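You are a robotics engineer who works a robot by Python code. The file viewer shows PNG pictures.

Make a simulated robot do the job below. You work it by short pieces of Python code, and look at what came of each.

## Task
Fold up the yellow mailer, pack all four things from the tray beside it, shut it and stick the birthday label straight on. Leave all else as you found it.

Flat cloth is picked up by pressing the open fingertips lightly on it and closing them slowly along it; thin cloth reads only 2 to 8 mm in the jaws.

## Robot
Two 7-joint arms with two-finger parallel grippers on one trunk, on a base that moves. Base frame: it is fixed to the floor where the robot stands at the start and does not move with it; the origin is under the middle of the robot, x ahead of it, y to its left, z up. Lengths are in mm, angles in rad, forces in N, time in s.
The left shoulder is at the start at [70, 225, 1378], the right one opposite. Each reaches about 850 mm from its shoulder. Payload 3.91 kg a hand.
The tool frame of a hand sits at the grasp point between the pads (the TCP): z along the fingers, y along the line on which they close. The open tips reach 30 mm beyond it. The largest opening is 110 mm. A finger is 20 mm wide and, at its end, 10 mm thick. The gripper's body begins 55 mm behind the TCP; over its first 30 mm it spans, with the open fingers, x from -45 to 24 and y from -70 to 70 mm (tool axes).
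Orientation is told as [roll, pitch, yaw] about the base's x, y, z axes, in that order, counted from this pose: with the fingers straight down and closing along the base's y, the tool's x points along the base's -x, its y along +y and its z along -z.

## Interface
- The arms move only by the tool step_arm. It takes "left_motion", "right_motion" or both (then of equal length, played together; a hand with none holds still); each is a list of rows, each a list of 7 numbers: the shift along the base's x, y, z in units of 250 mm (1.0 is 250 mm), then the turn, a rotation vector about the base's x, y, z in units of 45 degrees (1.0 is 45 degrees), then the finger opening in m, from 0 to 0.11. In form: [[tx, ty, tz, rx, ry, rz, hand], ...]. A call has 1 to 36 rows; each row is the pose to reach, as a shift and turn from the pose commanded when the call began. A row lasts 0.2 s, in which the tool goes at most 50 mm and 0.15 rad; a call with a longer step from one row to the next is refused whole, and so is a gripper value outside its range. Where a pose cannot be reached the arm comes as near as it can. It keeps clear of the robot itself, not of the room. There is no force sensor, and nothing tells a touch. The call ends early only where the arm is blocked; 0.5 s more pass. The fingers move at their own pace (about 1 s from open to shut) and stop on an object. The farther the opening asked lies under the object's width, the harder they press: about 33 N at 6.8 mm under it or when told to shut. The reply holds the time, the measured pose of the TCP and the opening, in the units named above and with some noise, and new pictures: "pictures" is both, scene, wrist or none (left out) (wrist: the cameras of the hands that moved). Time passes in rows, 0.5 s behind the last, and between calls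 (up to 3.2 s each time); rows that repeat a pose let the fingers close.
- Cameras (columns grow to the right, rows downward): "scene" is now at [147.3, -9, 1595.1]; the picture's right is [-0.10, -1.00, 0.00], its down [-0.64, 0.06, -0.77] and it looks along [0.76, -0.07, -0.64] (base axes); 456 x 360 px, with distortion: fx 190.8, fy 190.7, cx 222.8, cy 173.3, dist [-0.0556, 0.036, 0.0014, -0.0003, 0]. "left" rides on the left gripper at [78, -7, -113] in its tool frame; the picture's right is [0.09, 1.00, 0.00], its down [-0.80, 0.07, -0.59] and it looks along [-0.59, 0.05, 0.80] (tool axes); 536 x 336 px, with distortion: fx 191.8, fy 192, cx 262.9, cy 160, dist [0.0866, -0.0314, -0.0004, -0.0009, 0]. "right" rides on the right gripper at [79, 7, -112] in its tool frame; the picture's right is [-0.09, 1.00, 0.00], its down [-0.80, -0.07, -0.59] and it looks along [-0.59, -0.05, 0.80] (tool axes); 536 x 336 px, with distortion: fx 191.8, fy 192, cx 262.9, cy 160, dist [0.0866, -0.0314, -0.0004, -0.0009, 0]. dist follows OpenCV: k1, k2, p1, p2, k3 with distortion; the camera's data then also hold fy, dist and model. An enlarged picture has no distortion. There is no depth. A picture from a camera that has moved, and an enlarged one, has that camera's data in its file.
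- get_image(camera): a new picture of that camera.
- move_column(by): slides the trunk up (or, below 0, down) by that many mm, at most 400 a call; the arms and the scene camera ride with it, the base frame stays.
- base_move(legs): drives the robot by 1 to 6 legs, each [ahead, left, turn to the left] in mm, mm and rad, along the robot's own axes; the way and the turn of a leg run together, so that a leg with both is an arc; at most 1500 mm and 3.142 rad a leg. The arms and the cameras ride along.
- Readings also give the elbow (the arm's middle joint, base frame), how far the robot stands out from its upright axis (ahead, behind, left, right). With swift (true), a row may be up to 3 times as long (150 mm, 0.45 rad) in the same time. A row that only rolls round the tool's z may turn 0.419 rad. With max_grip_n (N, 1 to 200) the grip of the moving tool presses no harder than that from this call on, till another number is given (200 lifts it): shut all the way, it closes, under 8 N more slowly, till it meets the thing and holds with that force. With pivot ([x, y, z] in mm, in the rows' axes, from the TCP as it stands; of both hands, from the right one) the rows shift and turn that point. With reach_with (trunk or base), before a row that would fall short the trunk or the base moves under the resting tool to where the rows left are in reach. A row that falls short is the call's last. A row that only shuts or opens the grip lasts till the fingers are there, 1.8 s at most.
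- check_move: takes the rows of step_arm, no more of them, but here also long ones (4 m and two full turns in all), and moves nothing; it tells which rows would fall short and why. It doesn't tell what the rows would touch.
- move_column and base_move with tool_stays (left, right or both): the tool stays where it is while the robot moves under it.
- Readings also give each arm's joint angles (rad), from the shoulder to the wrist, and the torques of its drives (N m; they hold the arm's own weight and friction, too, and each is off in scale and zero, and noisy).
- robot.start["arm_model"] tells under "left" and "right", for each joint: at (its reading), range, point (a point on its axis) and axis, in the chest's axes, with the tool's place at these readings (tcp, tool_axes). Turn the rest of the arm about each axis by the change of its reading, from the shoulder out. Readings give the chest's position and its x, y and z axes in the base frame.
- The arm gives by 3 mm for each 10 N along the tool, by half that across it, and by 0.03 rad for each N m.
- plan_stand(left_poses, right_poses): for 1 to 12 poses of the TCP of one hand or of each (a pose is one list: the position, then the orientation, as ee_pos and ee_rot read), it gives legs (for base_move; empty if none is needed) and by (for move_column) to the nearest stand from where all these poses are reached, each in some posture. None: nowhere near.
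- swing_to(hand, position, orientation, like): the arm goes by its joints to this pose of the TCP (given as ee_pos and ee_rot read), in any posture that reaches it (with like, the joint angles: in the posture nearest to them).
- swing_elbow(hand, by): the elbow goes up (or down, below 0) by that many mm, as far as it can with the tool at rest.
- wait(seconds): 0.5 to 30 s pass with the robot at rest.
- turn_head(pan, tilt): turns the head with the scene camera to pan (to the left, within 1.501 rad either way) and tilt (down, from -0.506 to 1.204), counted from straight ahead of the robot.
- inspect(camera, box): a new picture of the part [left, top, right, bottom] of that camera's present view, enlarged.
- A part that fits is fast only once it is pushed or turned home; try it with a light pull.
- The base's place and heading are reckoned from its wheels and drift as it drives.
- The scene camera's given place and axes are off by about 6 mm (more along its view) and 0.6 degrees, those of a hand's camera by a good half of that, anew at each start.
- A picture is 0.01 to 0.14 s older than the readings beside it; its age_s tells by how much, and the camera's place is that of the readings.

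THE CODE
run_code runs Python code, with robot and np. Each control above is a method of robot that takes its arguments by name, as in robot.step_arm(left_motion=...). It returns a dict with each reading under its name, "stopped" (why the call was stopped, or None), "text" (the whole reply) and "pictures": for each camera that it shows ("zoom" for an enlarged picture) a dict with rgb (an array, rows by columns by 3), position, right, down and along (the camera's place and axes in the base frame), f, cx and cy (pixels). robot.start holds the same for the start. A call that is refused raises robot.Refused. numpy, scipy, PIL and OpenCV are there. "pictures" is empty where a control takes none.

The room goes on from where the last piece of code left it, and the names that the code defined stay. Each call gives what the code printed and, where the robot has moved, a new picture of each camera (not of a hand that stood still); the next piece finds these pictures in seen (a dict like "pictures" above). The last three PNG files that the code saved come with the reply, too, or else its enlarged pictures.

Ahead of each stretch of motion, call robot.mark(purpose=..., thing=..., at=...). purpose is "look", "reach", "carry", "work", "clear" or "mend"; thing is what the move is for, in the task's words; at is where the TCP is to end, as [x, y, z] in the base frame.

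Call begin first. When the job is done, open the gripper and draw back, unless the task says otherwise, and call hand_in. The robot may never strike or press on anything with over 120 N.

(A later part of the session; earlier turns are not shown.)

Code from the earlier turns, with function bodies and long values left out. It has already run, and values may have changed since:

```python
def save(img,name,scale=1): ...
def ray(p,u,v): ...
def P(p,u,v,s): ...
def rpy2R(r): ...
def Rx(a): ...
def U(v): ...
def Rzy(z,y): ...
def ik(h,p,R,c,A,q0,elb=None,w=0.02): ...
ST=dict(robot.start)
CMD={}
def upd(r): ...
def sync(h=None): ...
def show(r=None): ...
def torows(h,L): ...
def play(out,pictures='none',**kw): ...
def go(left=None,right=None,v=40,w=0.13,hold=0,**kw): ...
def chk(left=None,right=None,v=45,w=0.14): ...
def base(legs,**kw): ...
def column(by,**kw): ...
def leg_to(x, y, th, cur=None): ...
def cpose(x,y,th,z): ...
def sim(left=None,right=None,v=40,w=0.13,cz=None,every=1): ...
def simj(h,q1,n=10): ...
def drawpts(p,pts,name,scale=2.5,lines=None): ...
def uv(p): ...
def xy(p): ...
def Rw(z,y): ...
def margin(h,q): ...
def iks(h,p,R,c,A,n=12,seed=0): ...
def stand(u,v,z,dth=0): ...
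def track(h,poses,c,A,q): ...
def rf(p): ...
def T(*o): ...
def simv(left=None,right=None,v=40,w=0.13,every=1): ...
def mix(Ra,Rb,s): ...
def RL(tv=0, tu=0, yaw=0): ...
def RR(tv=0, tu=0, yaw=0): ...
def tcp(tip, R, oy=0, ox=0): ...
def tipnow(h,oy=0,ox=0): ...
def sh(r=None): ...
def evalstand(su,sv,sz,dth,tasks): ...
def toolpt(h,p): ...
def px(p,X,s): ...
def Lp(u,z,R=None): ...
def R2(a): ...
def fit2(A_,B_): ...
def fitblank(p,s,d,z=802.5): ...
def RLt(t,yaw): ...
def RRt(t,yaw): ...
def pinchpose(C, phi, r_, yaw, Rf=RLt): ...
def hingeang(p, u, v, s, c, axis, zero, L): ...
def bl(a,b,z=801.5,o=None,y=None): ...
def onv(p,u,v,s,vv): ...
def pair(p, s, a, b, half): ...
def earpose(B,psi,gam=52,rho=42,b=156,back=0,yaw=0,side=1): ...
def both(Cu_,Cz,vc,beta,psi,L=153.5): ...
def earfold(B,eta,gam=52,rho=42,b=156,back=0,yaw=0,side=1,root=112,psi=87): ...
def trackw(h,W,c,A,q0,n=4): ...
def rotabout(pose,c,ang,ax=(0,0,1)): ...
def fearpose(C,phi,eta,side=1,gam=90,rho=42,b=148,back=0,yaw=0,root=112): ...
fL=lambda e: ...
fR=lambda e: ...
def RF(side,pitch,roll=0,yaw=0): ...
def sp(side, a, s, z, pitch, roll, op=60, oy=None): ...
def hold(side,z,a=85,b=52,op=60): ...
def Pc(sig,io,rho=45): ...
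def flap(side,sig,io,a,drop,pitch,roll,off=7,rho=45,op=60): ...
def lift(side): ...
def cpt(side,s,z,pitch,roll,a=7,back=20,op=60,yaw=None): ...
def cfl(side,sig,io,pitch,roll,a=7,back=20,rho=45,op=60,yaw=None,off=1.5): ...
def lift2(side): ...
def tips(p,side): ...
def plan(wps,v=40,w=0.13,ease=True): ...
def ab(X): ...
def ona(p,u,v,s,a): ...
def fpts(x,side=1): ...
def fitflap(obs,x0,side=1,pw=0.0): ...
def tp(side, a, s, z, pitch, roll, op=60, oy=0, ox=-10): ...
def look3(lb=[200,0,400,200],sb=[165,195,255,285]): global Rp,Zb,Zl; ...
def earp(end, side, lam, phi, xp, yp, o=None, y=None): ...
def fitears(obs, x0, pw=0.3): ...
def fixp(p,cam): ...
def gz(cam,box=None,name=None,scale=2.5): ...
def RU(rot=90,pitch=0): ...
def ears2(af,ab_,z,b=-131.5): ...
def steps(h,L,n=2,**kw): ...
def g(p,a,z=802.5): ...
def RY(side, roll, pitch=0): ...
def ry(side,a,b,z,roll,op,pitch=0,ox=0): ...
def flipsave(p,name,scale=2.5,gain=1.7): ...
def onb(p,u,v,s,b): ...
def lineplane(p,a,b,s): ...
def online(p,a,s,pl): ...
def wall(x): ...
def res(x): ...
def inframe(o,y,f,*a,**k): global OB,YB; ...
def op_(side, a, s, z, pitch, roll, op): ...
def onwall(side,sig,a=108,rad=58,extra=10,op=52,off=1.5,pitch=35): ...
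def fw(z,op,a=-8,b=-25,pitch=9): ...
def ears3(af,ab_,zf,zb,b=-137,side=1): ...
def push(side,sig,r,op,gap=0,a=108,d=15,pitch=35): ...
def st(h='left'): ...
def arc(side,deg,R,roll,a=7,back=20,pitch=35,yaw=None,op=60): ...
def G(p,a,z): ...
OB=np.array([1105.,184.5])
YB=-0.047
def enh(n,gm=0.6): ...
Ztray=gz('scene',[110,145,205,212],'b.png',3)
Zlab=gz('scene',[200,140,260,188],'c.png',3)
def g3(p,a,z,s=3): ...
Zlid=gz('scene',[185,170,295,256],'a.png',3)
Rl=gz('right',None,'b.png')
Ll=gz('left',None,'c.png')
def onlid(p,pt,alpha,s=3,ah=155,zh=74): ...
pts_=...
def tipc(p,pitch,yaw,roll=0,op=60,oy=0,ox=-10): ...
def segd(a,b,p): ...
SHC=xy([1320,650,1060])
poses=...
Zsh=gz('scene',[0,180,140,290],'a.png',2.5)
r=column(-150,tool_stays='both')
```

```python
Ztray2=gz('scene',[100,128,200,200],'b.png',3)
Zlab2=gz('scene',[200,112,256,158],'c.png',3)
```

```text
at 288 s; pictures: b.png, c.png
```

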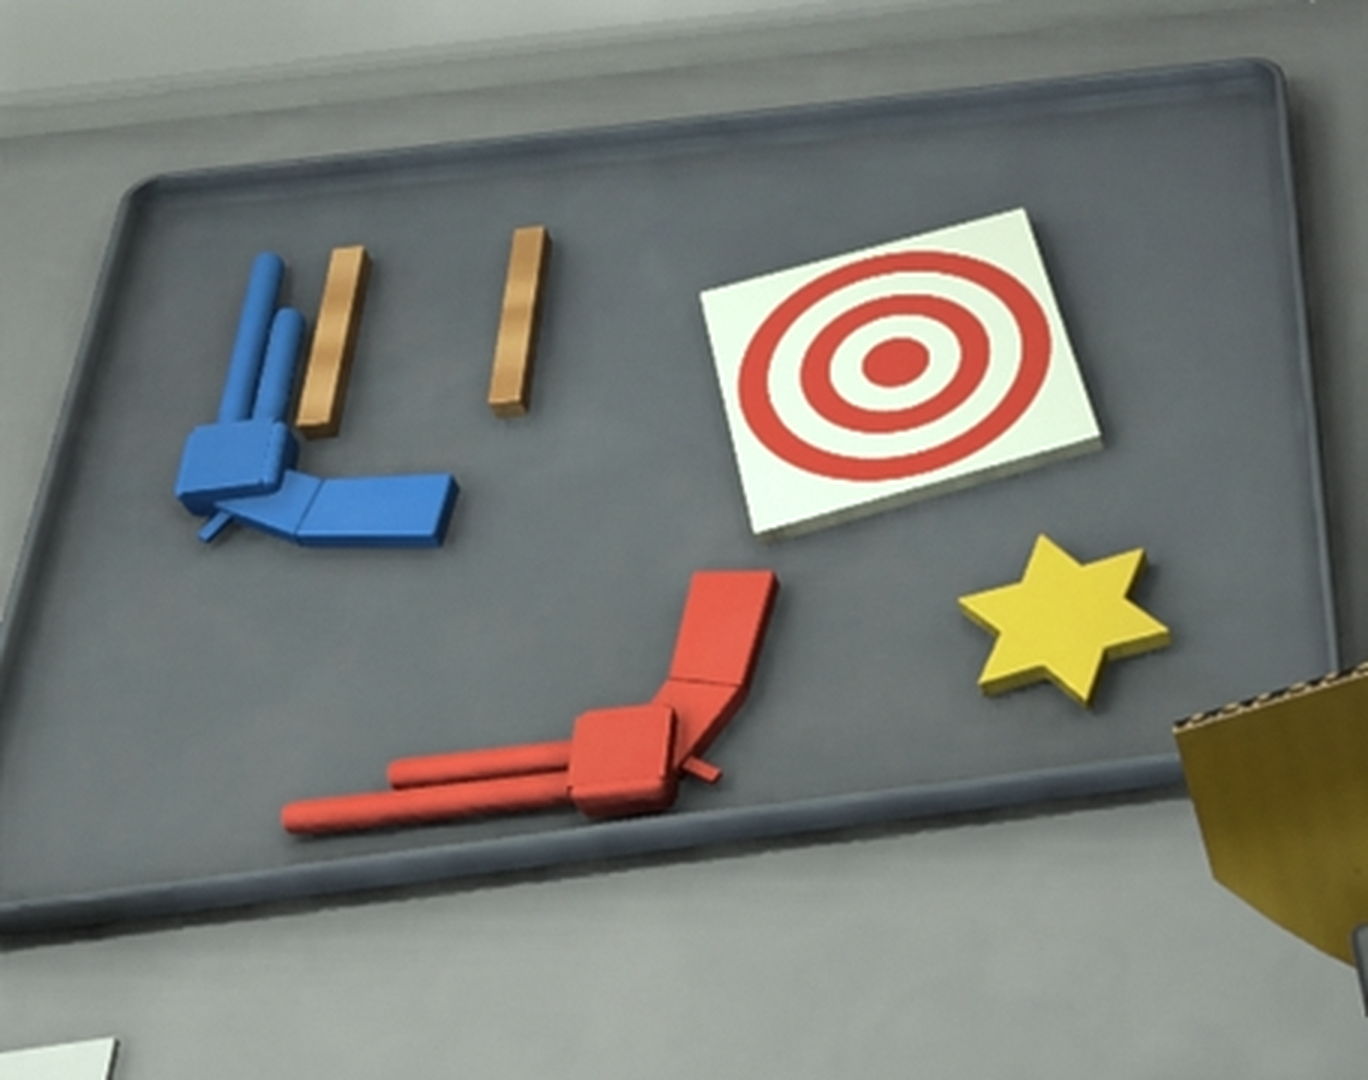

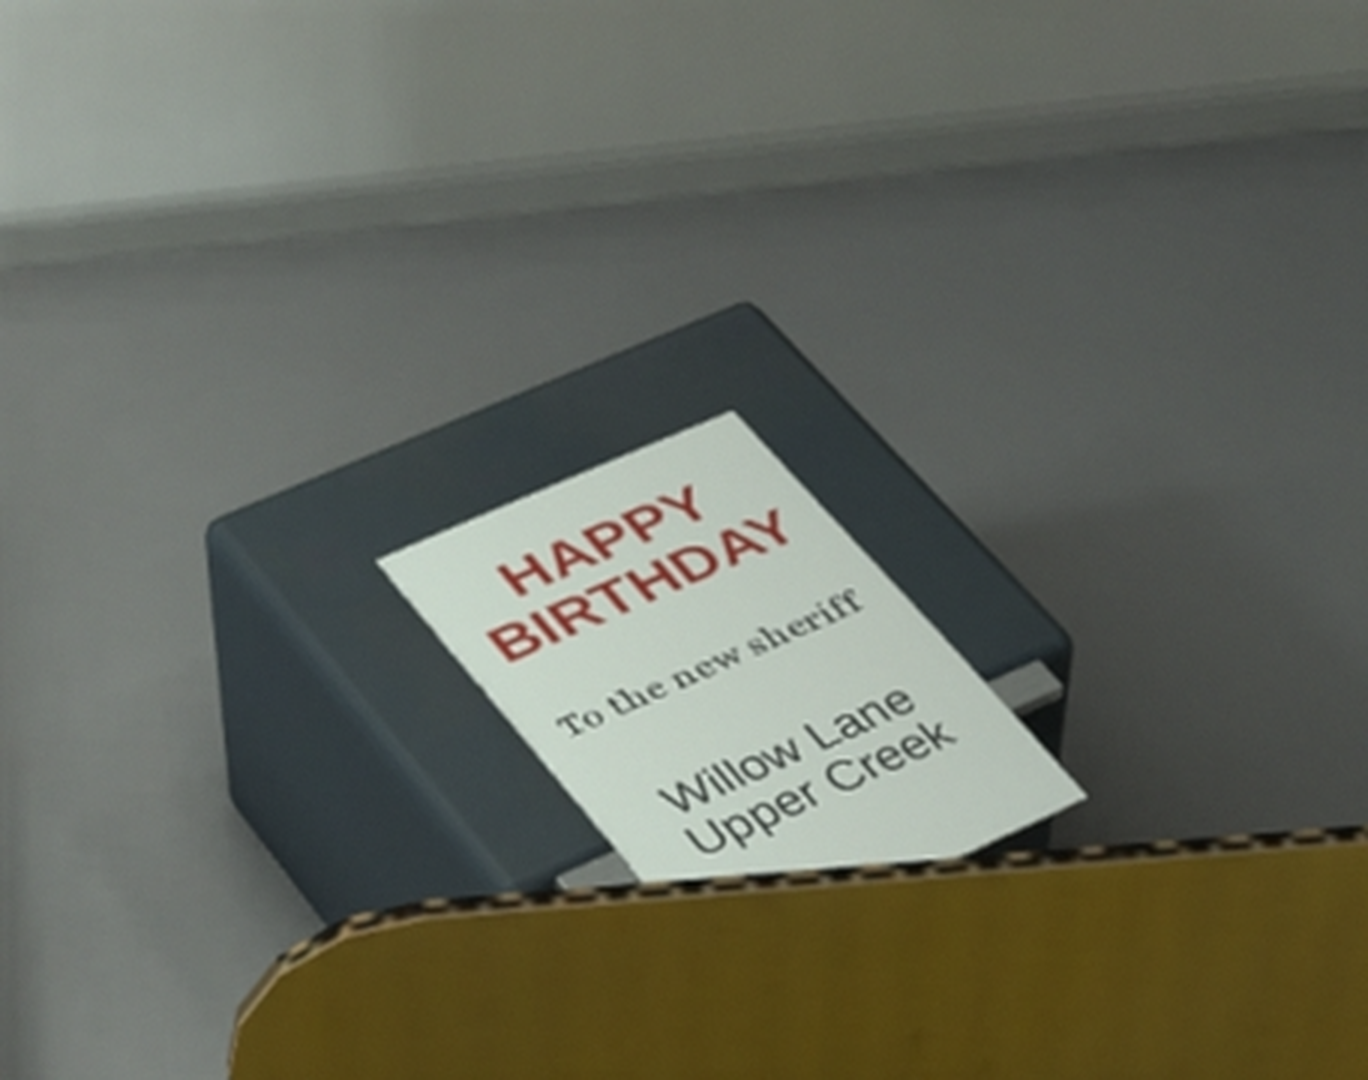

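```python
def T3(p1,a,p2,b): 
    X,e=T(P(p1,*a,3),P(p2,*b,3)); return X,np.round(e,1)
pairs={'c0':((720,358),(700,293)),'c1':((1019,274),(1023,209)),'c2':((1095,503),(1101,435)),'c3':((778,596),(755,533)),
's0':((1043,599),(1043,533)),'s1':((1138,613),(1145,547)),'s2':((1161,697),(1169,630)),'s3':((1089,762),(1088,699)),'s4':((989,745),(978,683)),'s5':((968,664),(958,598)),
'rb0':((724,636),(694,572)),'rb1':((797,636),(773,571)),'rb2':((706,742),(671,679)),'rb3':((769,748),(741,685)),'rcyl':((709,769),(669,705)),'rmuz':((360,876),(283,818)),
'bb0':((500,541),(450,475)),'bb1':((488,602),(437,537)),'bb2':((379,546),(322,480)),'bb3':((360,597),(298,534)),'bcyl':((337,489),(281,420)),'bmuz':((320,318),(270,252)),
'bar0':((532,469),(490,403)),'bar1':((575,292),(545,227))}
M={}
for k,(a,b) in pairs.items():
    M[k],e=T3(Ztray,a,Ztray2,b); print(k,M[k],e)
for k,(a,b) in {'l0':((368,423),(376,561)),'l1':((668,282),(734,410)),'l2':((962,636),(1088,796)),'d0':((680,180),(746,302)),'d1':((226,392),(208,533)),'d1b':((243,588),(232,797))}.items():
    M[k],e=T3(Zlab,a,Zlab2,b); print(k,M[k],e)
print([round(np.linalg.norm(M['c%d'%i]-M['c%d'%((i+1)%4)]),1) for i in range(4)])
```

```text
c0 [1605.3  515.8  814. ] [0.2 0.2]
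c1 [1627.5  408.   816.3] [0.5 0.5]
c2 [1516.7  382.4  821.1] [0.1 0.1]
c3 [1500.6  492.   811. ] [0.1 0.1]
s0 [1481.7  401.3  818.2] [0.1 0.1]
s1 [1470.6  369.8  819.4] [0.2 0.2]
s2 [1433.3  362.8  825.1] [0.1 0.1]
s3 [1415.3  387.7  820. ] [0.2 0.2]
s4 [1427.7  420.3  817.4] [0.4 0.4]
s5 [1457.1  425.9  821.7] [0.2 0.2]
rb0 [1484.1  508.3  815.1] [0.1 0.1]
rb1 [1478.8  483.3  817.8] [0.1 0.1]
rb2 [1442.5  511.4  816.8] [0.1 0.1]
rb3 [1437.8  491.   816. ] [0.2 0.2]
rcyl [1427.3  507.9  824.7] [0.3 0.3]
rmuz [1408.7  617.4  816.8] [0.2 0.2]
bb0 [1529.9  584.6  820.6] [0.6 0.6]
bb1 [1507.7  587.3  817.3] [0.2 0.2]
bb2 [1536.6  626.5  817.1] [0.1 0.1]
bb3 [1518.8  632.4  813.2] [0.3 0.3]
bcyl [1560.7  641.9  820.5] [0.3 0.3]
bmuz [1642.3  660.   817.1] [0.1 0.1]
bar0 [1561.5  577.5  817.8] [0.4 0.4]
bar1 [1642.1  569.5  816.2] [0.3 0.3]
l0 [1552.   227.5  882.6] [0.3 0.3]
l1 [1583.9  157.1  880.9] [0.2 0.2]
l2 [1480.8  112.2  878.8] [0.2 0.2]
d0 [1615.1  149.4  879.3] [0.4 0.4]
d1 [1570.3  256.4  876.3] [0.2 0.2]
d1b [1567.8  256.5  809.9] [0.2 0.2]
[np.float64(110.1), np.float64(113.8), np.float64(111.3), np.float64(107.4)]
at 288 s; pictures: none, as the robot has not moved
```

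```python
ea=xy(bl(1,0,0))-xy(bl(0,0,0)); eb=xy(bl(0,1,0))-xy(bl(0,0,0)); ez=np.array([0,0,1.])
pL,RL,_=CMD['left']; pR,RR,_=CMD['right']
L1=[(pL+35*ea,RL,0.0)]
R1=[(pR+75*ez-10*ea,RR,0.03)]
L2=[(pL+35*ea+1*ez,RL,0.04)]
L3=[(pL+25*ea+80*ez,RL,0.04),tipc([1250,445,925],29,0.03,0,110),tipc([1420,470,915],22,0.15,0,110),tipc([1556,450,868],20,0.22,0,110)]
R2=[tp(-1,70,90,130,35,0,30)]
simv(left=L1+L2+L3,every=3)
```

```text
l 0 [1239.8  285.8  853.4] [0.5, 0.48, -1.28, 1.99, -0.21, -1.46, -1.67] 0.0 0.000 elb [1037.1  637.  1003.3] w [1129.6  290.  1008.1]
l 3 [1229.8  286.3  933.4] [0.36, 0.4, -1.06, 2.16, -0.22, -1.68, -1.88] 0.0 0.000 elb [1011.3  615.7  981.1] w [1119.6  290.4 1088.1]
l 6 [1238.5  381.4  947. ] [0.0, 0.42, -0.61, 2.33, -0.15, -1.65, -2.28] 0.0 0.000 elb [918.4 625.6 963.2] w [1138.9  381.3 1108.9]
l 9 [1279.   449.8  954.2] [-0.07, 0.17, -0.26, 2.26, -0.1, -1.7, -2.69] 0.0 0.000 elb [900.  561.8 945.1] w [1191.1  445.3 1122.6]
l 12 [1383.3  464.7  948.5] [0.26, 0.06, -0.19, 1.86, -0.09, -1.72, -2.75] 0.0 0.000 elb [997.2 529.9 957.4] w [1308.5  455.5 1122.9]
l 15 [1486.6  459.8  923.1] [0.57, 0.02, -0.21, 1.35, -0.05, -1.57, -2.73] 0.0 0.000 elb [1080.6  517.7 1000.6] w [1419.7  447.4 1100.5]
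l 17 [1555.2  449.8  899.6] [0.84, -0.04, -0.22, 0.85, -0.02, -1.37, -2.71] 0.0 0.000 elb [1137.9  501.1 1056.8] w [1491.8  435.7 1078.2]
at 288 s; pictures: none, as the robot has not moved
```

```python
robot.mark(purpose='carry',thing='yellow mailer',at=list(L1[0][0]))
r=go(left=L1+L2,right=R1+R2,v=30,max_grip_n=25); 
OB=OB+R2m(YB)@np.array([35,0]) if 'R2m' in globals() else OB+35*np.array([np.cos(YB),np.sin(YB)])
print(ST['left_opening'])
```

```text
9.1
at 289 s; pictures: scene, right, left
```

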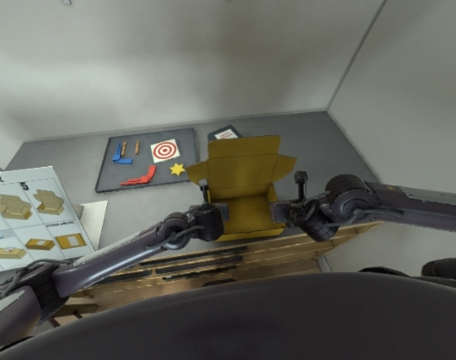

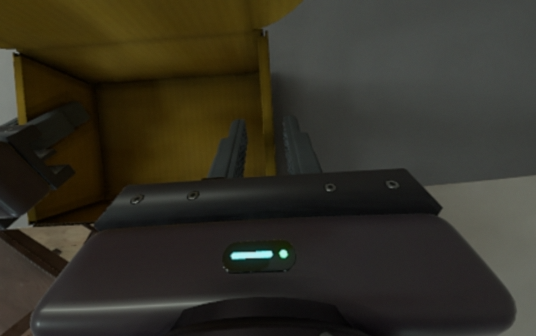

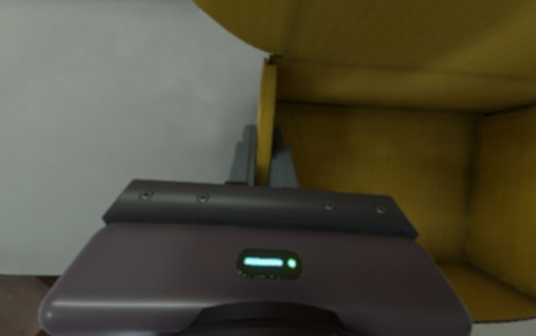

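```python
R2list=R2
def R2(y): return np.array([[np.cos(y),-np.sin(y)],[np.sin(y),np.cos(y)]])
print(r['text'][:1200]); sh(r); print(OB)
```

```text
t: 289.4
left_ee_pos: [1262.4, 166.9, 853.2]
left_ee_rot: [-0.011, 0.616, 2.989]
left_opening: 9.1
left_joint angles: [0.49, 0.487, -1.279, 2.009, -0.204, -1.478, -1.674]
left_joint torques: [9.44, -1.21, 5.44, 7.41, 0.65, 0.05, 0.21]
left_elbow: [1096.3, 536.4, 1000.5]
right_ee_pos: [1191.0, -41.4, 910.1]
right_ee_rot: [0.0, 0.608, 3.0]
right_opening: 29.8
right_joint angles: [0.7, 1.353, -1.248, 2.517, -0.881, -1.042, -0.805]
right_joint torques: [8.03, 6.4, 3.66, 3.98, 0.81, -0.33, -0.13]
right_elbow: [943.5, -313.8, 1180.1]
right hand out of reach, approached as far as the arm can: row 3 (row 3: joint 4 at its end (1 is at the shoulder); short by 21.0 mm and 0.0 rad)
left joints allow a turn about the tool's z of: [2.443, -6.109]
right joints allow a turn about the tool's z of: [3.84, -2.269]
trunk travel left (down, up): [-735.0, 205.0]
robot x, y, heading: [861.7, 211.8, -0.083]
stands out: [429.0, 265.0, 416.0, 581.0]
chest position: [864.9, 207.5, 1239.6]
chest axes: [[0.9962, -0.0874, -0.0024], [0.0874, 0.9962, 0.001], [0.0023, -0.0012, 1.0]]
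head pan, tilt: [-0.15, 0.949]
l tcp [1240.9  285.9  853.2] tip [1258.2  285.2  828.7] open 9.1 err [ 1.1  0.1 -1.2] rot err [-0.6  4.  -0.6] elb [1040.5  638.  1000.5]
   q [0.49, 0.487, -1.279, 2.009, -0.204, -1.478, -1.674] tau [9.44, -1.21, 5.44, 7.41, 0.65, 0.05, 0.21]
r tcp [1189.6   71.8  910.1] tip [1206.7   71.   885.5] open 29.8 err [ 33.8 106.9 -51.2] rot err [0.1 2.9 0.4] elb [ 969.  -222.9 1180.1]
   q [0.7, 1.353, -1.248, 2.517, -0.881, -1.042, -0.805] tau [8.03, 6.4, 3.66, 3.98, 0.81, -0.33, -0.13]
t 289.4 chest [ 841.3  288.6 1239.6] out [429.0, 265.0, 416.0, 581.0]
[1140.   182.9]
at 289 s; pictures: none, as the robot has not moved
```

```python
def play(out,pictures='none',**kw):
    n=len(next(iter(out.values()))); r=None
    for a in range(0,n,36):
        args={h+'_motion':torows(h,L[a:a+36]) for h,L in out.items()}
        r=upd(robot.step_arm(**args,pictures=pictures,**kw))
        for h,L in out.items(): CMD[h]=list(L[a:a+36][-1])
        short=[l for l in r['text'].split('\n') if 'out of reach' in l]
        if r.get('stopped') or short:
            print('STOPPED:',r['stopped'],short)
            for h in out: sync(h)
            break
    return r
sync('right'); CMD['right'][2]=0.03
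pR,RR,_=CMD['right']; pL,RL,_=CMD['left']
WL=[(pL,RL,0.04),(pL+1*ez,RL,0.04),(pL+2*ez,RL,0.04)]
WL3=[(pL-10*ea+80*ez,RL,0.04),tipc([1250,445,925],29,0.03,0,110),tipc([1420,470,915],22,0.15,0,110),tipc([1556,450,868],20,0.22,0,110)]
WR=[(pR+30*ea+14*ez,RR,0.03),tp(-1,100,50,97,35,0,30),tp(-1,100,115,100,35,0,30)]
chk(left=WL+WL3,right=WR)
```

```text
19 rows: every row is in reach
at 289 s; pictures: scene
```

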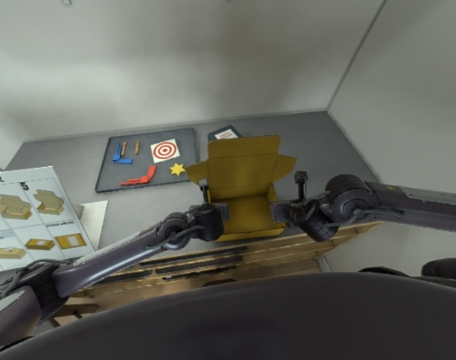

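```python
robot.mark(purpose='reach',thing='target card',at=list(WL3[-1][0]))
r=go(left=WL+WL3,right=WR,v=40); sh(r)
Lc=gz('left',None,'a.png')
```

```text
l tcp [1554.   453.6  897.9] tip [1564.   455.8  869.7] open 109.9 err [-1.2  3.7 -1.7] rot err [-1.8 -0.4  3.9] elb [1134.4  506.5 1042.8]
   q [0.799, -0.01, -0.22, 0.937, -0.103, -1.396, -2.632] tau [18.19, -1.6, 3.12, 9.98, 0.18, 0.17, 0.08]
r tcp [1220.2  -63.9  931.4] tip [1237.3  -64.7  906.8] open 29.8 err [ 0.7 -0.8  0.1] rot err [1.  2.8 1. ] elb [ 874.7 -224.8 1296.2]
   q [0.668, 1.857, -1.227, 2.407, -0.449, -0.513, -1.204] tau [5.16, 10.29, 4.86, 1.24, 1.18, -0.04, -0.04]
t 294.8 chest [ 842.3  288.7 1238.5] out [770.0, 265.0, 279.0, 590.0]
at 295 s; pictures: scene, right, left, a.png
```

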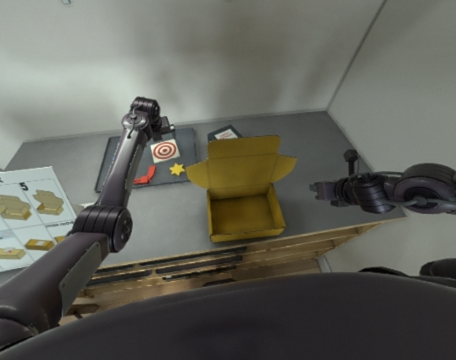

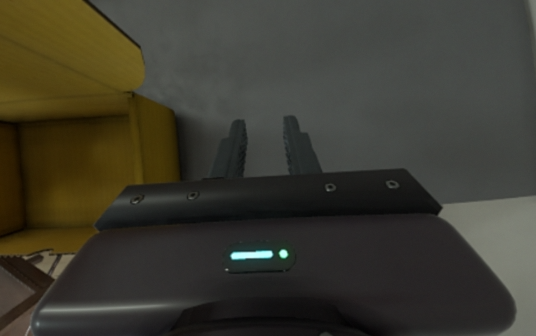

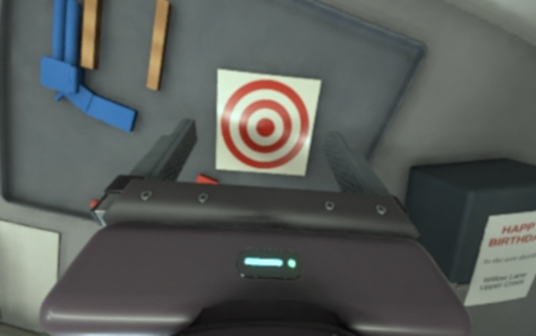

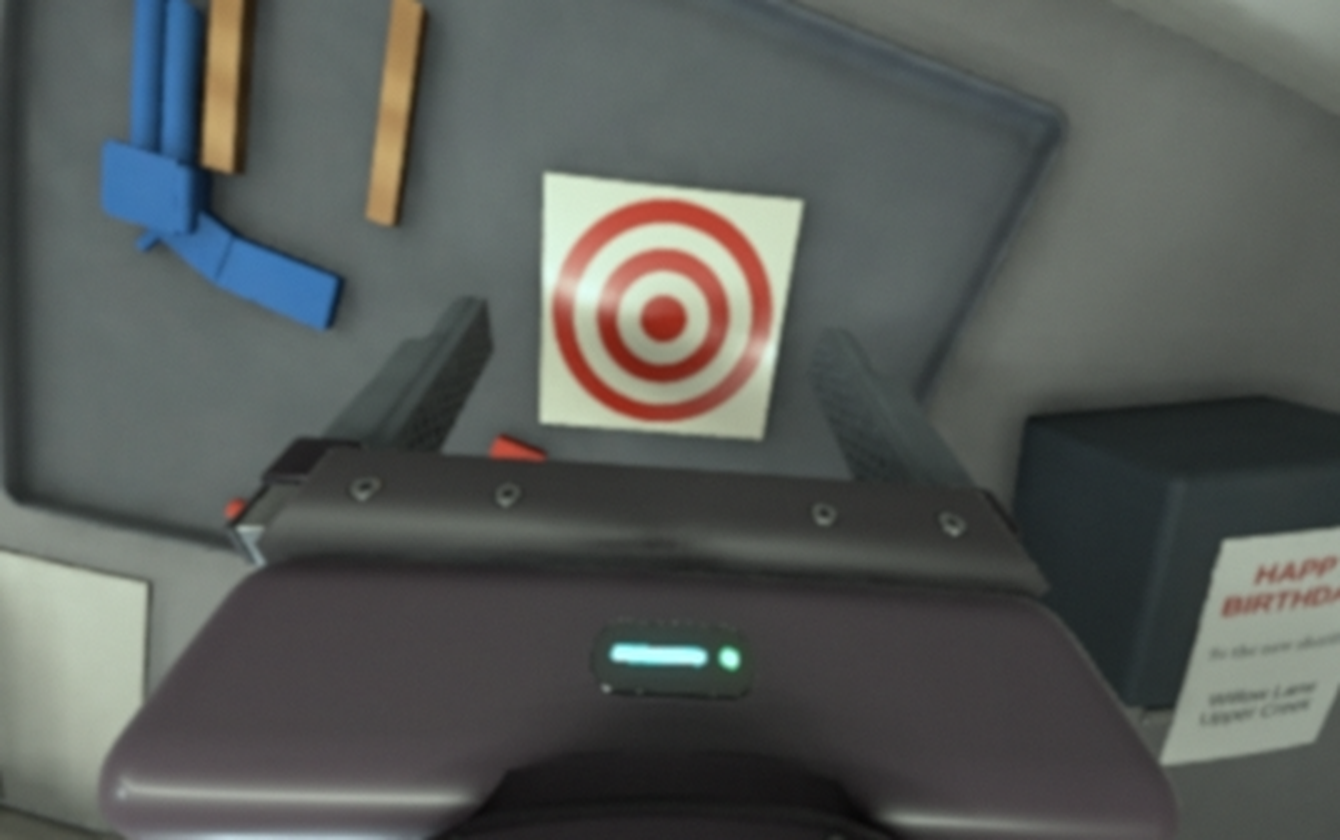

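```python
Lc1=gz('left',[175,55,355,185],'a.png',2.5)
Lc2=gz('left',[25,0,185,140],'b.png',2.5)
Sb=gz('scene',[180,130,305,248],'c.png',3)
tips=[toolpt('left',(sx*10,sy*55,30)) for sy in (-1,1) for sx in (1,-1)]
print(px(Lc1,np.array(tips),2.5).round(0))
```

```text
[[ 202.  399.]
 [ 221.  538.]
 [1069.  469.]
 [1028.  598.]]
at 295 s; pictures: a.png, b.png, c.png
```

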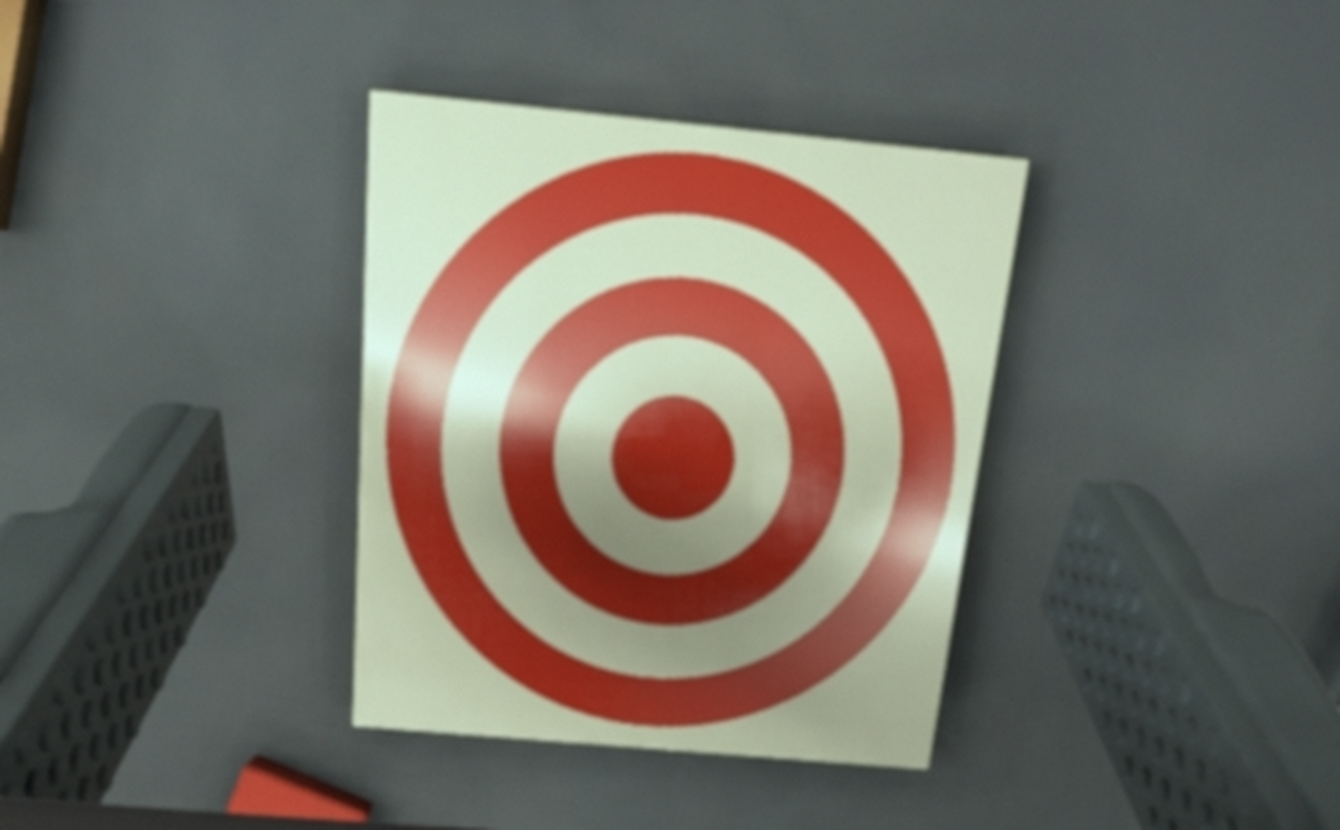

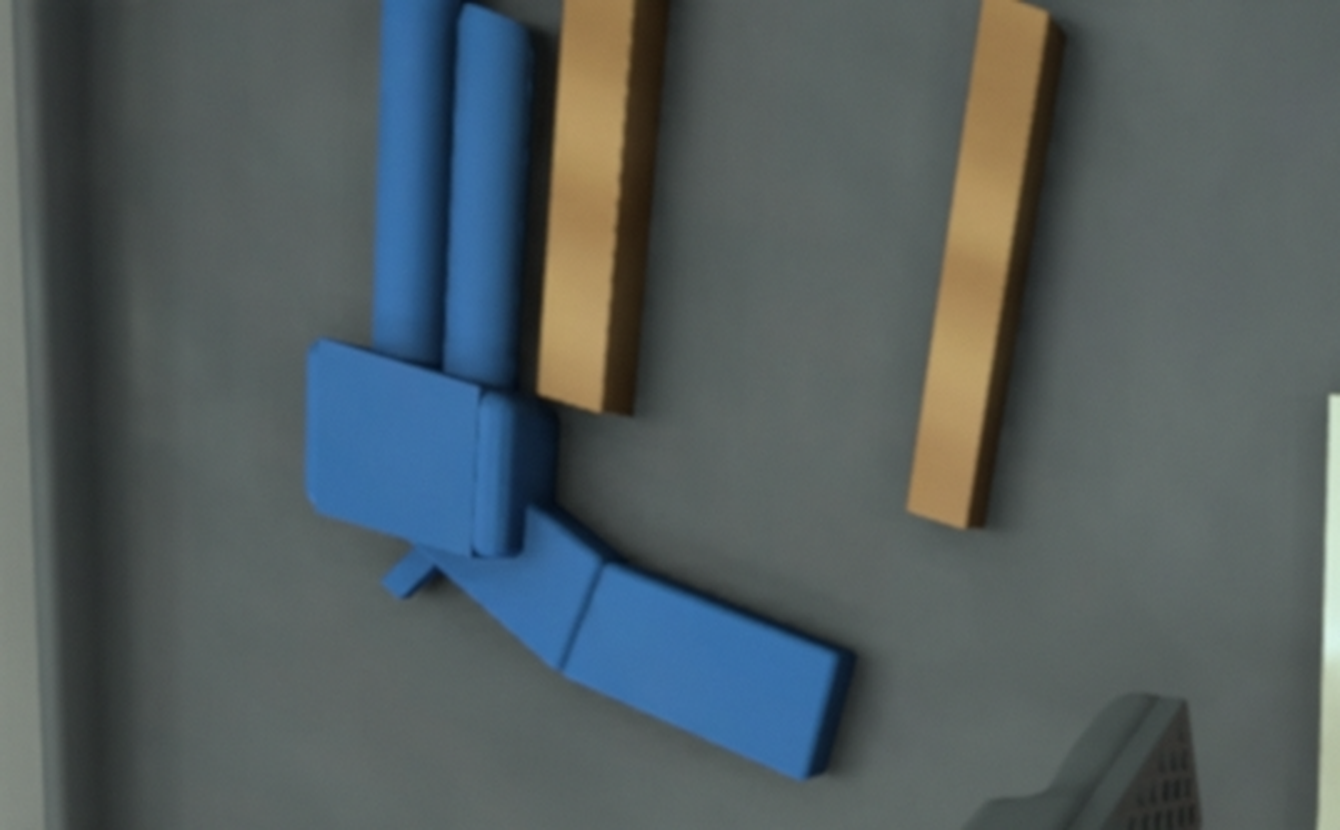

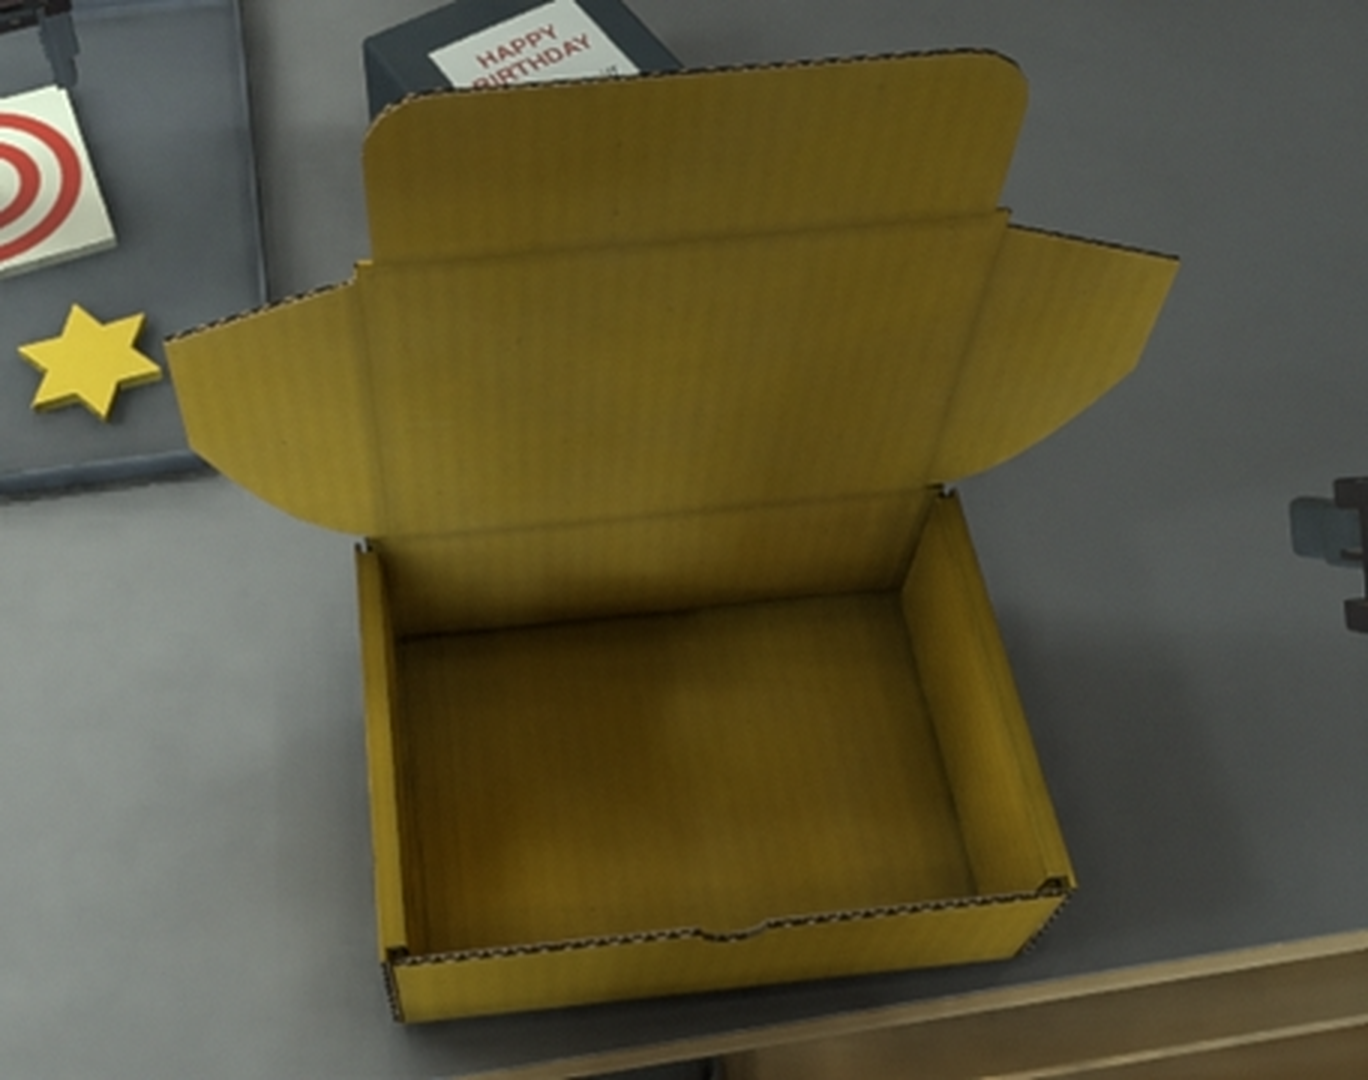

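```python
def fixp(p,cam):
    q=dict(p)
    if cam=='right': q['position']=np.array(p['position'])+6.3*np.array(p['down'])-1.3*np.array(p['right'])
    if cam=='left': q['position']=np.array(p['position'])-1.1*np.array(p['down'])-1.9*np.array(p['right'])
    return q
Lc1f=fixp(Lc1,'left'); Lc2f=fixp(Lc2,'left'); Lcf=fixp(Lc,'left')
print(px(Lc1f,np.array(tips),2.5).round(0))
cp=[(370,90),(1029,159),(929,769),(352,725)]
for z in (806,809,812,815):
    C=np.array([g(Lc1f,a,z) for a in cp]); d=C[0]+C[1]-C[2]-C[3]
    print(z,C[:,:2].round(1).tolist(),np.round([np.linalg.norm(C[i]-C[(i+1)%4]) for i in range(4)],1),C.mean(0).round(1),np.arctan2(d[1],d[0]).round(3))
for i,a in enumerate(cp):
    print(T(P(Lc1f,*a,2.5),P(Ztray2,*pairs['c%d'%i][1],3)))
print('blue',[g(Lc2f,a,815).round(0).tolist() for a in [(836,651),(808,779),(604,563),(562,673)]])
print('red',[g(Lc1f,a,815).round(0).tolist() for a in [(251,762),(370,815)]])
```

```text
[[ 217.  408.]
 [ 235.  547.]
 [1083.  477.]
 [1041.  606.]]
806 [[1607.8, 516.5], [1631.5, 407.6], [1522.5, 383.9], [1498.8, 493.1]] [111.4 111.5 111.8 111.4] [1565.1  450.2  806. ] 0.213
809 [[1607.5, 515.8], [1630.9, 408.4], [1523.4, 385.0], [1500.0, 492.8]] [110.  110.  110.3 109.9] [1565.4  450.5  809. ] 0.213
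812 [[1607.2, 515.2], [1630.3, 409.2], [1524.2, 386.1], [1501.2, 492.4]] [108.5 108.6 108.8 108.5] [1565.7  450.7  812. ] 0.213
815 [[1607.0, 514.5], [1629.7, 410.0], [1525.1, 387.2], [1502.4, 492.1]] [107.  107.1 107.3 107. ] [1566.  451.  815.] 0.213
(array([1607.1,  515.9,  812.2]), [0.8, 0.8])
(array([1630.2,  409.3,  813.5]), [0.3, 0.3])
(array([1524.5,  385. ,  811.7]), [1.0, 1.0])
(array([1500.7,  492.4,  810.7]), [0.2, 0.2])
blue [[1541.0, 586.0, 815.0], [1517.0, 588.0, 815.0], [1544.0, 625.0, 815.0], [1523.0, 630.0, 815.0]]
red [[1490.0, 508.0, 815.0], [1486.0, 485.0, 815.0]]
at 295 s; pictures: none, as the robot has not moved
```

```python
CC=np.array([1565.4,450.5]); cy_=0.213
e1=np.array([np.cos(cy_),np.sin(cy_)]); e2=np.array([-np.sin(cy_),np.cos(cy_)])
def cardp(dy,zB,roll,op=110,pitch=20):
    return tipc([*(CC-4*e1+(55+dy)*e2),zB],pitch,cy_,roll,op,oy=-55)
robot.mark(purpose='reach',thing='target card',at=list(cardp(-4,805.5,4.5)[0]))
r=go(left=[cardp(5,822,4.5),cardp(5,805.5,4.5),cardp(0,805.5,4.5),cardp(-5,805.5,4.5)],v=25); sh(r)
print('B',tipnow('left',-55,-10),'A',tipnow('left',55,-10))
Lc3=gz('left',[175,55,355,185],'a.png',2.5)
```

```text
l tcp [1563.   451.3  841.2] tip [1573.5  451.5  813.1] open 109.7 err [ 1.9  4.1 -0.1] rot err [4.4 0.  4.6] elb [1137.7  509.3 1050.8]
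   q [0.824, -0.017, -0.187, 0.731, -0.176, -1.187, -2.58] tau [17.29, -3.13, 2.35, 8.92, 0.09, 0.31, 0.23]
r tcp [1219.1  -64.1  930.3] tip [1236.2  -64.8  905.7] open 29.8 err [-0.4 -0.9 -1. ] rot err [1.  2.8 1. ] elb [ 879.2 -229.9 1295.5]
   q [0.665, 1.852, -1.229, 2.403, -0.445, -0.517, -1.208] tau [5.73, 10.16, 5.48, 1.05, 1.24, -0.05, -0.04]
t 296.2 chest [ 841.4  288.6 1239.6] out [777.0, 265.0, 279.0, 591.0]
B [1552.6  502.8  805.6] A [1576.3  395.6  813.8]
at 296 s; pictures: scene, left, a.png
```

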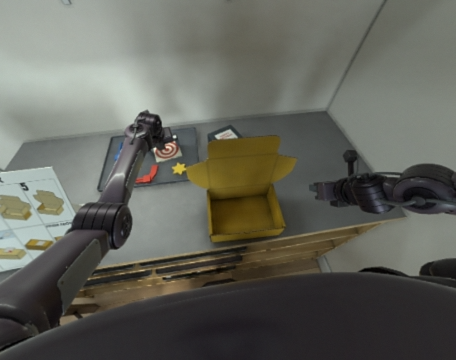

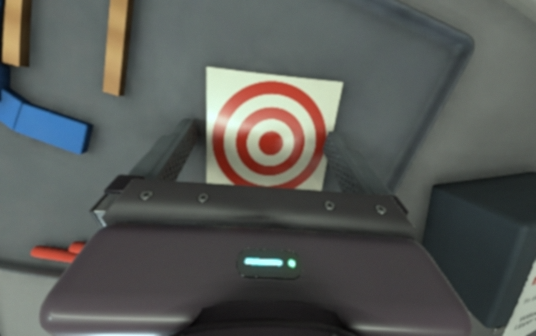

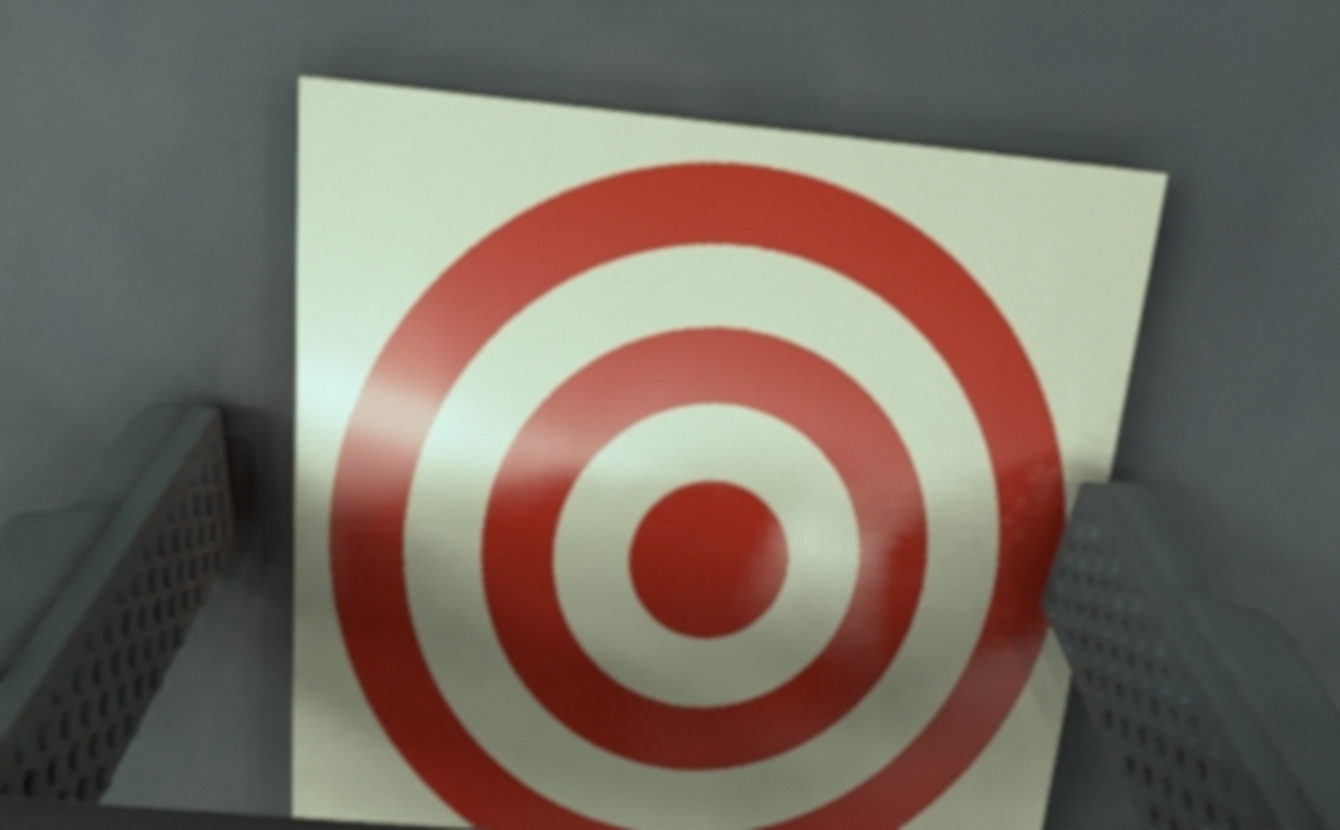

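```python
for z in (809,812):
    C=np.array([g(Lc3,a,z) for a in [(299,75),(1167,174),(293,800),(1046,815)]]); print(z,C.round(1).tolist(),np.linalg.norm(C[0]-C[1]), g(Lc3,(708,558),z))
Zc3=gz('scene',[135,128,200,180],'b.png',3)
for k in ('c0','c1','c2','c3'): print(k,px(Zc3,xy(g3(Ztray2,pairs[k][1],809)),3).round(0))
```

```text
809 [[1610.0, 505.8, 809.0], [1632.4, 400.3, 809.0], [1520.6, 486.7, 809.0], [1545.9, 381.5, 809.0]] 107.85778461051531 [1568.7  441.8  809. ]
812 [[1609.7, 505.3, 812.0], [1631.7, 401.7, 812.0], [1522.0, 486.5, 812.0], [1546.8, 383.2, 812.0]] 105.87372198113408 [1569.2  442.4  812. ]
c0 [[334. 364.]]
c1 [[829. 235.]]
c2 [[948. 582.]]
c3 [[418. 732.]]
at 296 s; pictures: b.png
```

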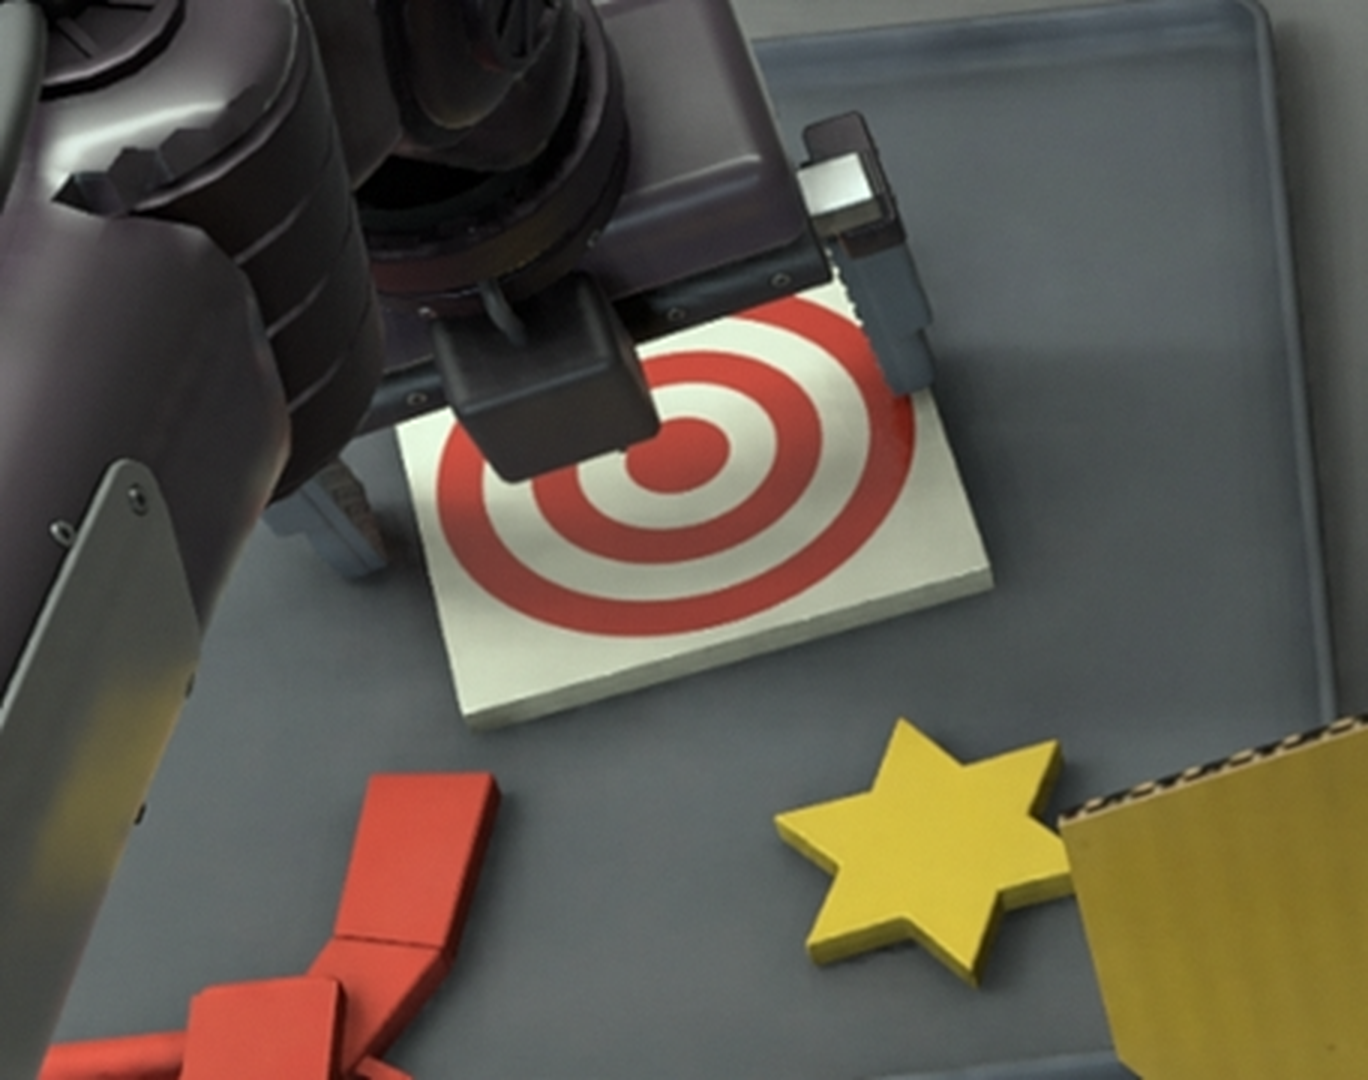

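```python
def gz(cam,box=None,name=None,scale=2.5,raw=False):
    r=robot.inspect(camera=cam,box=box) if box else robot.get_image(camera=cam)
    p=r['pictures']['zoom' if box else cam]
    if 'left_ee_pos' in r: upd(r)
    if name: save(p['rgb'],name,scale)
    return p if raw else fixp(p,cam)
Lc4=gz('left',[175,55,355,185],'a.png',2.5,raw=True)
print(ST['t'],ST['text'][:300]); 
print('B',tipnow('left',-55,-10),'A',tipnow('left',55,-10), uv(np.array(ST['left_ee_pos'])-CMD['left'][0]))
tips=[toolpt('left',(sx*10,sy*55,30)) for sy in (-1,1) for sx in (1,-1)]
print(px(Lc4,np.array(tips),2.5).round(0), uv(Lc4['position']), uv(Lc3['position']), uv(Lc1['position']), uv(Lc['position']))
R=rpy2R(ST['left_ee_rot']); print(R.T@(np.array(Lc4['position'])-np.array(ST['left_ee_pos'])))
```

```text
296.2 t: 296.2
left_ee_pos: [1598.8, 301.0, 841.2]
left_ee_rot: [0.079, 0.349, -2.992]
left_opening: 109.7
left_joint angles: [0.824, -0.017, -0.187, 0.731, -0.176, -1.187, -2.58]
left_joint torques: [17.29, -3.13, 2.35, 8.92, 0.09, 0.31, 0.23]
left_elbow: [1180.9, 399.1, 1050.8]
right_ee_pos: [1207.5, -1
B [1552.6  502.8  805.6] A [1576.3  395.6  813.8] [ 1.9  4.1 -0.1]
[[ 194.  392.]
 [ 214.  534.]
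 [1079.  465.]
 [1036.  597.]] [1594.3  472.7  972.6] [1594.7  474.7  972.1] [1587.8  466.3 1033. ] [1587.8  466.3 1033. ]
[  78.3   -4.3 -112. ]
at 296 s; pictures: a.png
```

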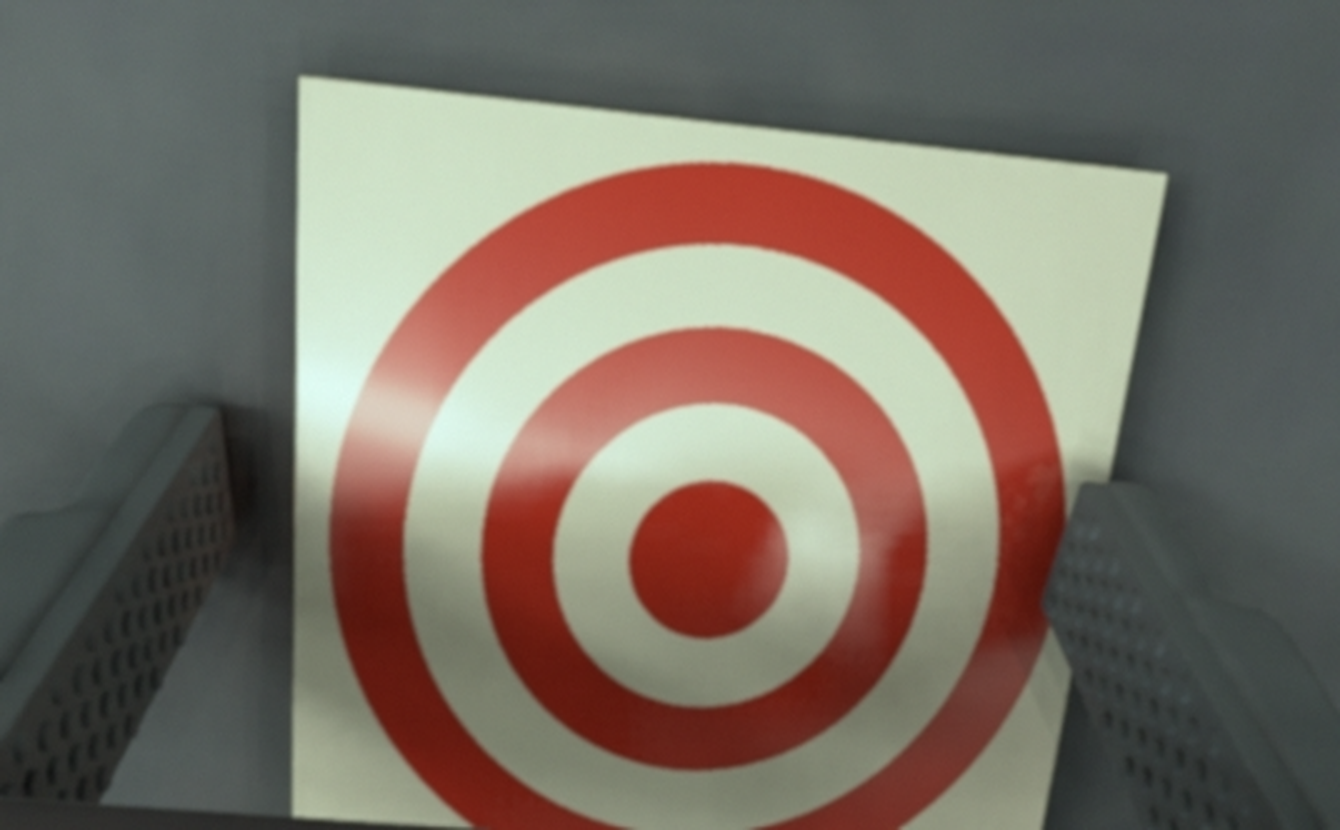

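```python
for p in (Lc1,Lc4):
    print(p['f'],p['cx'],p['cy'],p['rgb'].shape,np.round([p['right'],p['down'],p['along']],4).tolist(),p.get('age_s'))
r=robot.get_image(camera='left'); print(r.keys()); print(r['text'][:600])
pf=r['pictures']['left']
Cax=np.array([pf['right'],pf['down'],pf['along']])
print((Cax@R).round(4), R.T@(np.array(pf['position'])-np.array(ST['left_ee_pos'])))
```

```text
499.5 262.5 266.9 (332, 536, 3) [[0.2097, -0.9772, 0.0335], [-0.9396, -0.1919, 0.2836], [-0.2707, -0.0909, -0.9584]] 0.038
499.5 262.5 266.9 (332, 536, 3) [[0.2037, -0.9736, 0.1029], [-0.9426, -0.1667, 0.2893], [-0.2645, -0.1559, -0.9517]] 0.034
dict_keys(['stopped', 'text', 'taken', 'pictures'])
taken
[[ 0.1  1.   0. ]
 [-0.8  0.1 -0.6]
 [-0.6  0.1  0.8]] [  78.3   -4.3 -112. ]
at 296 s; pictures: none, as the robot has not moved
```

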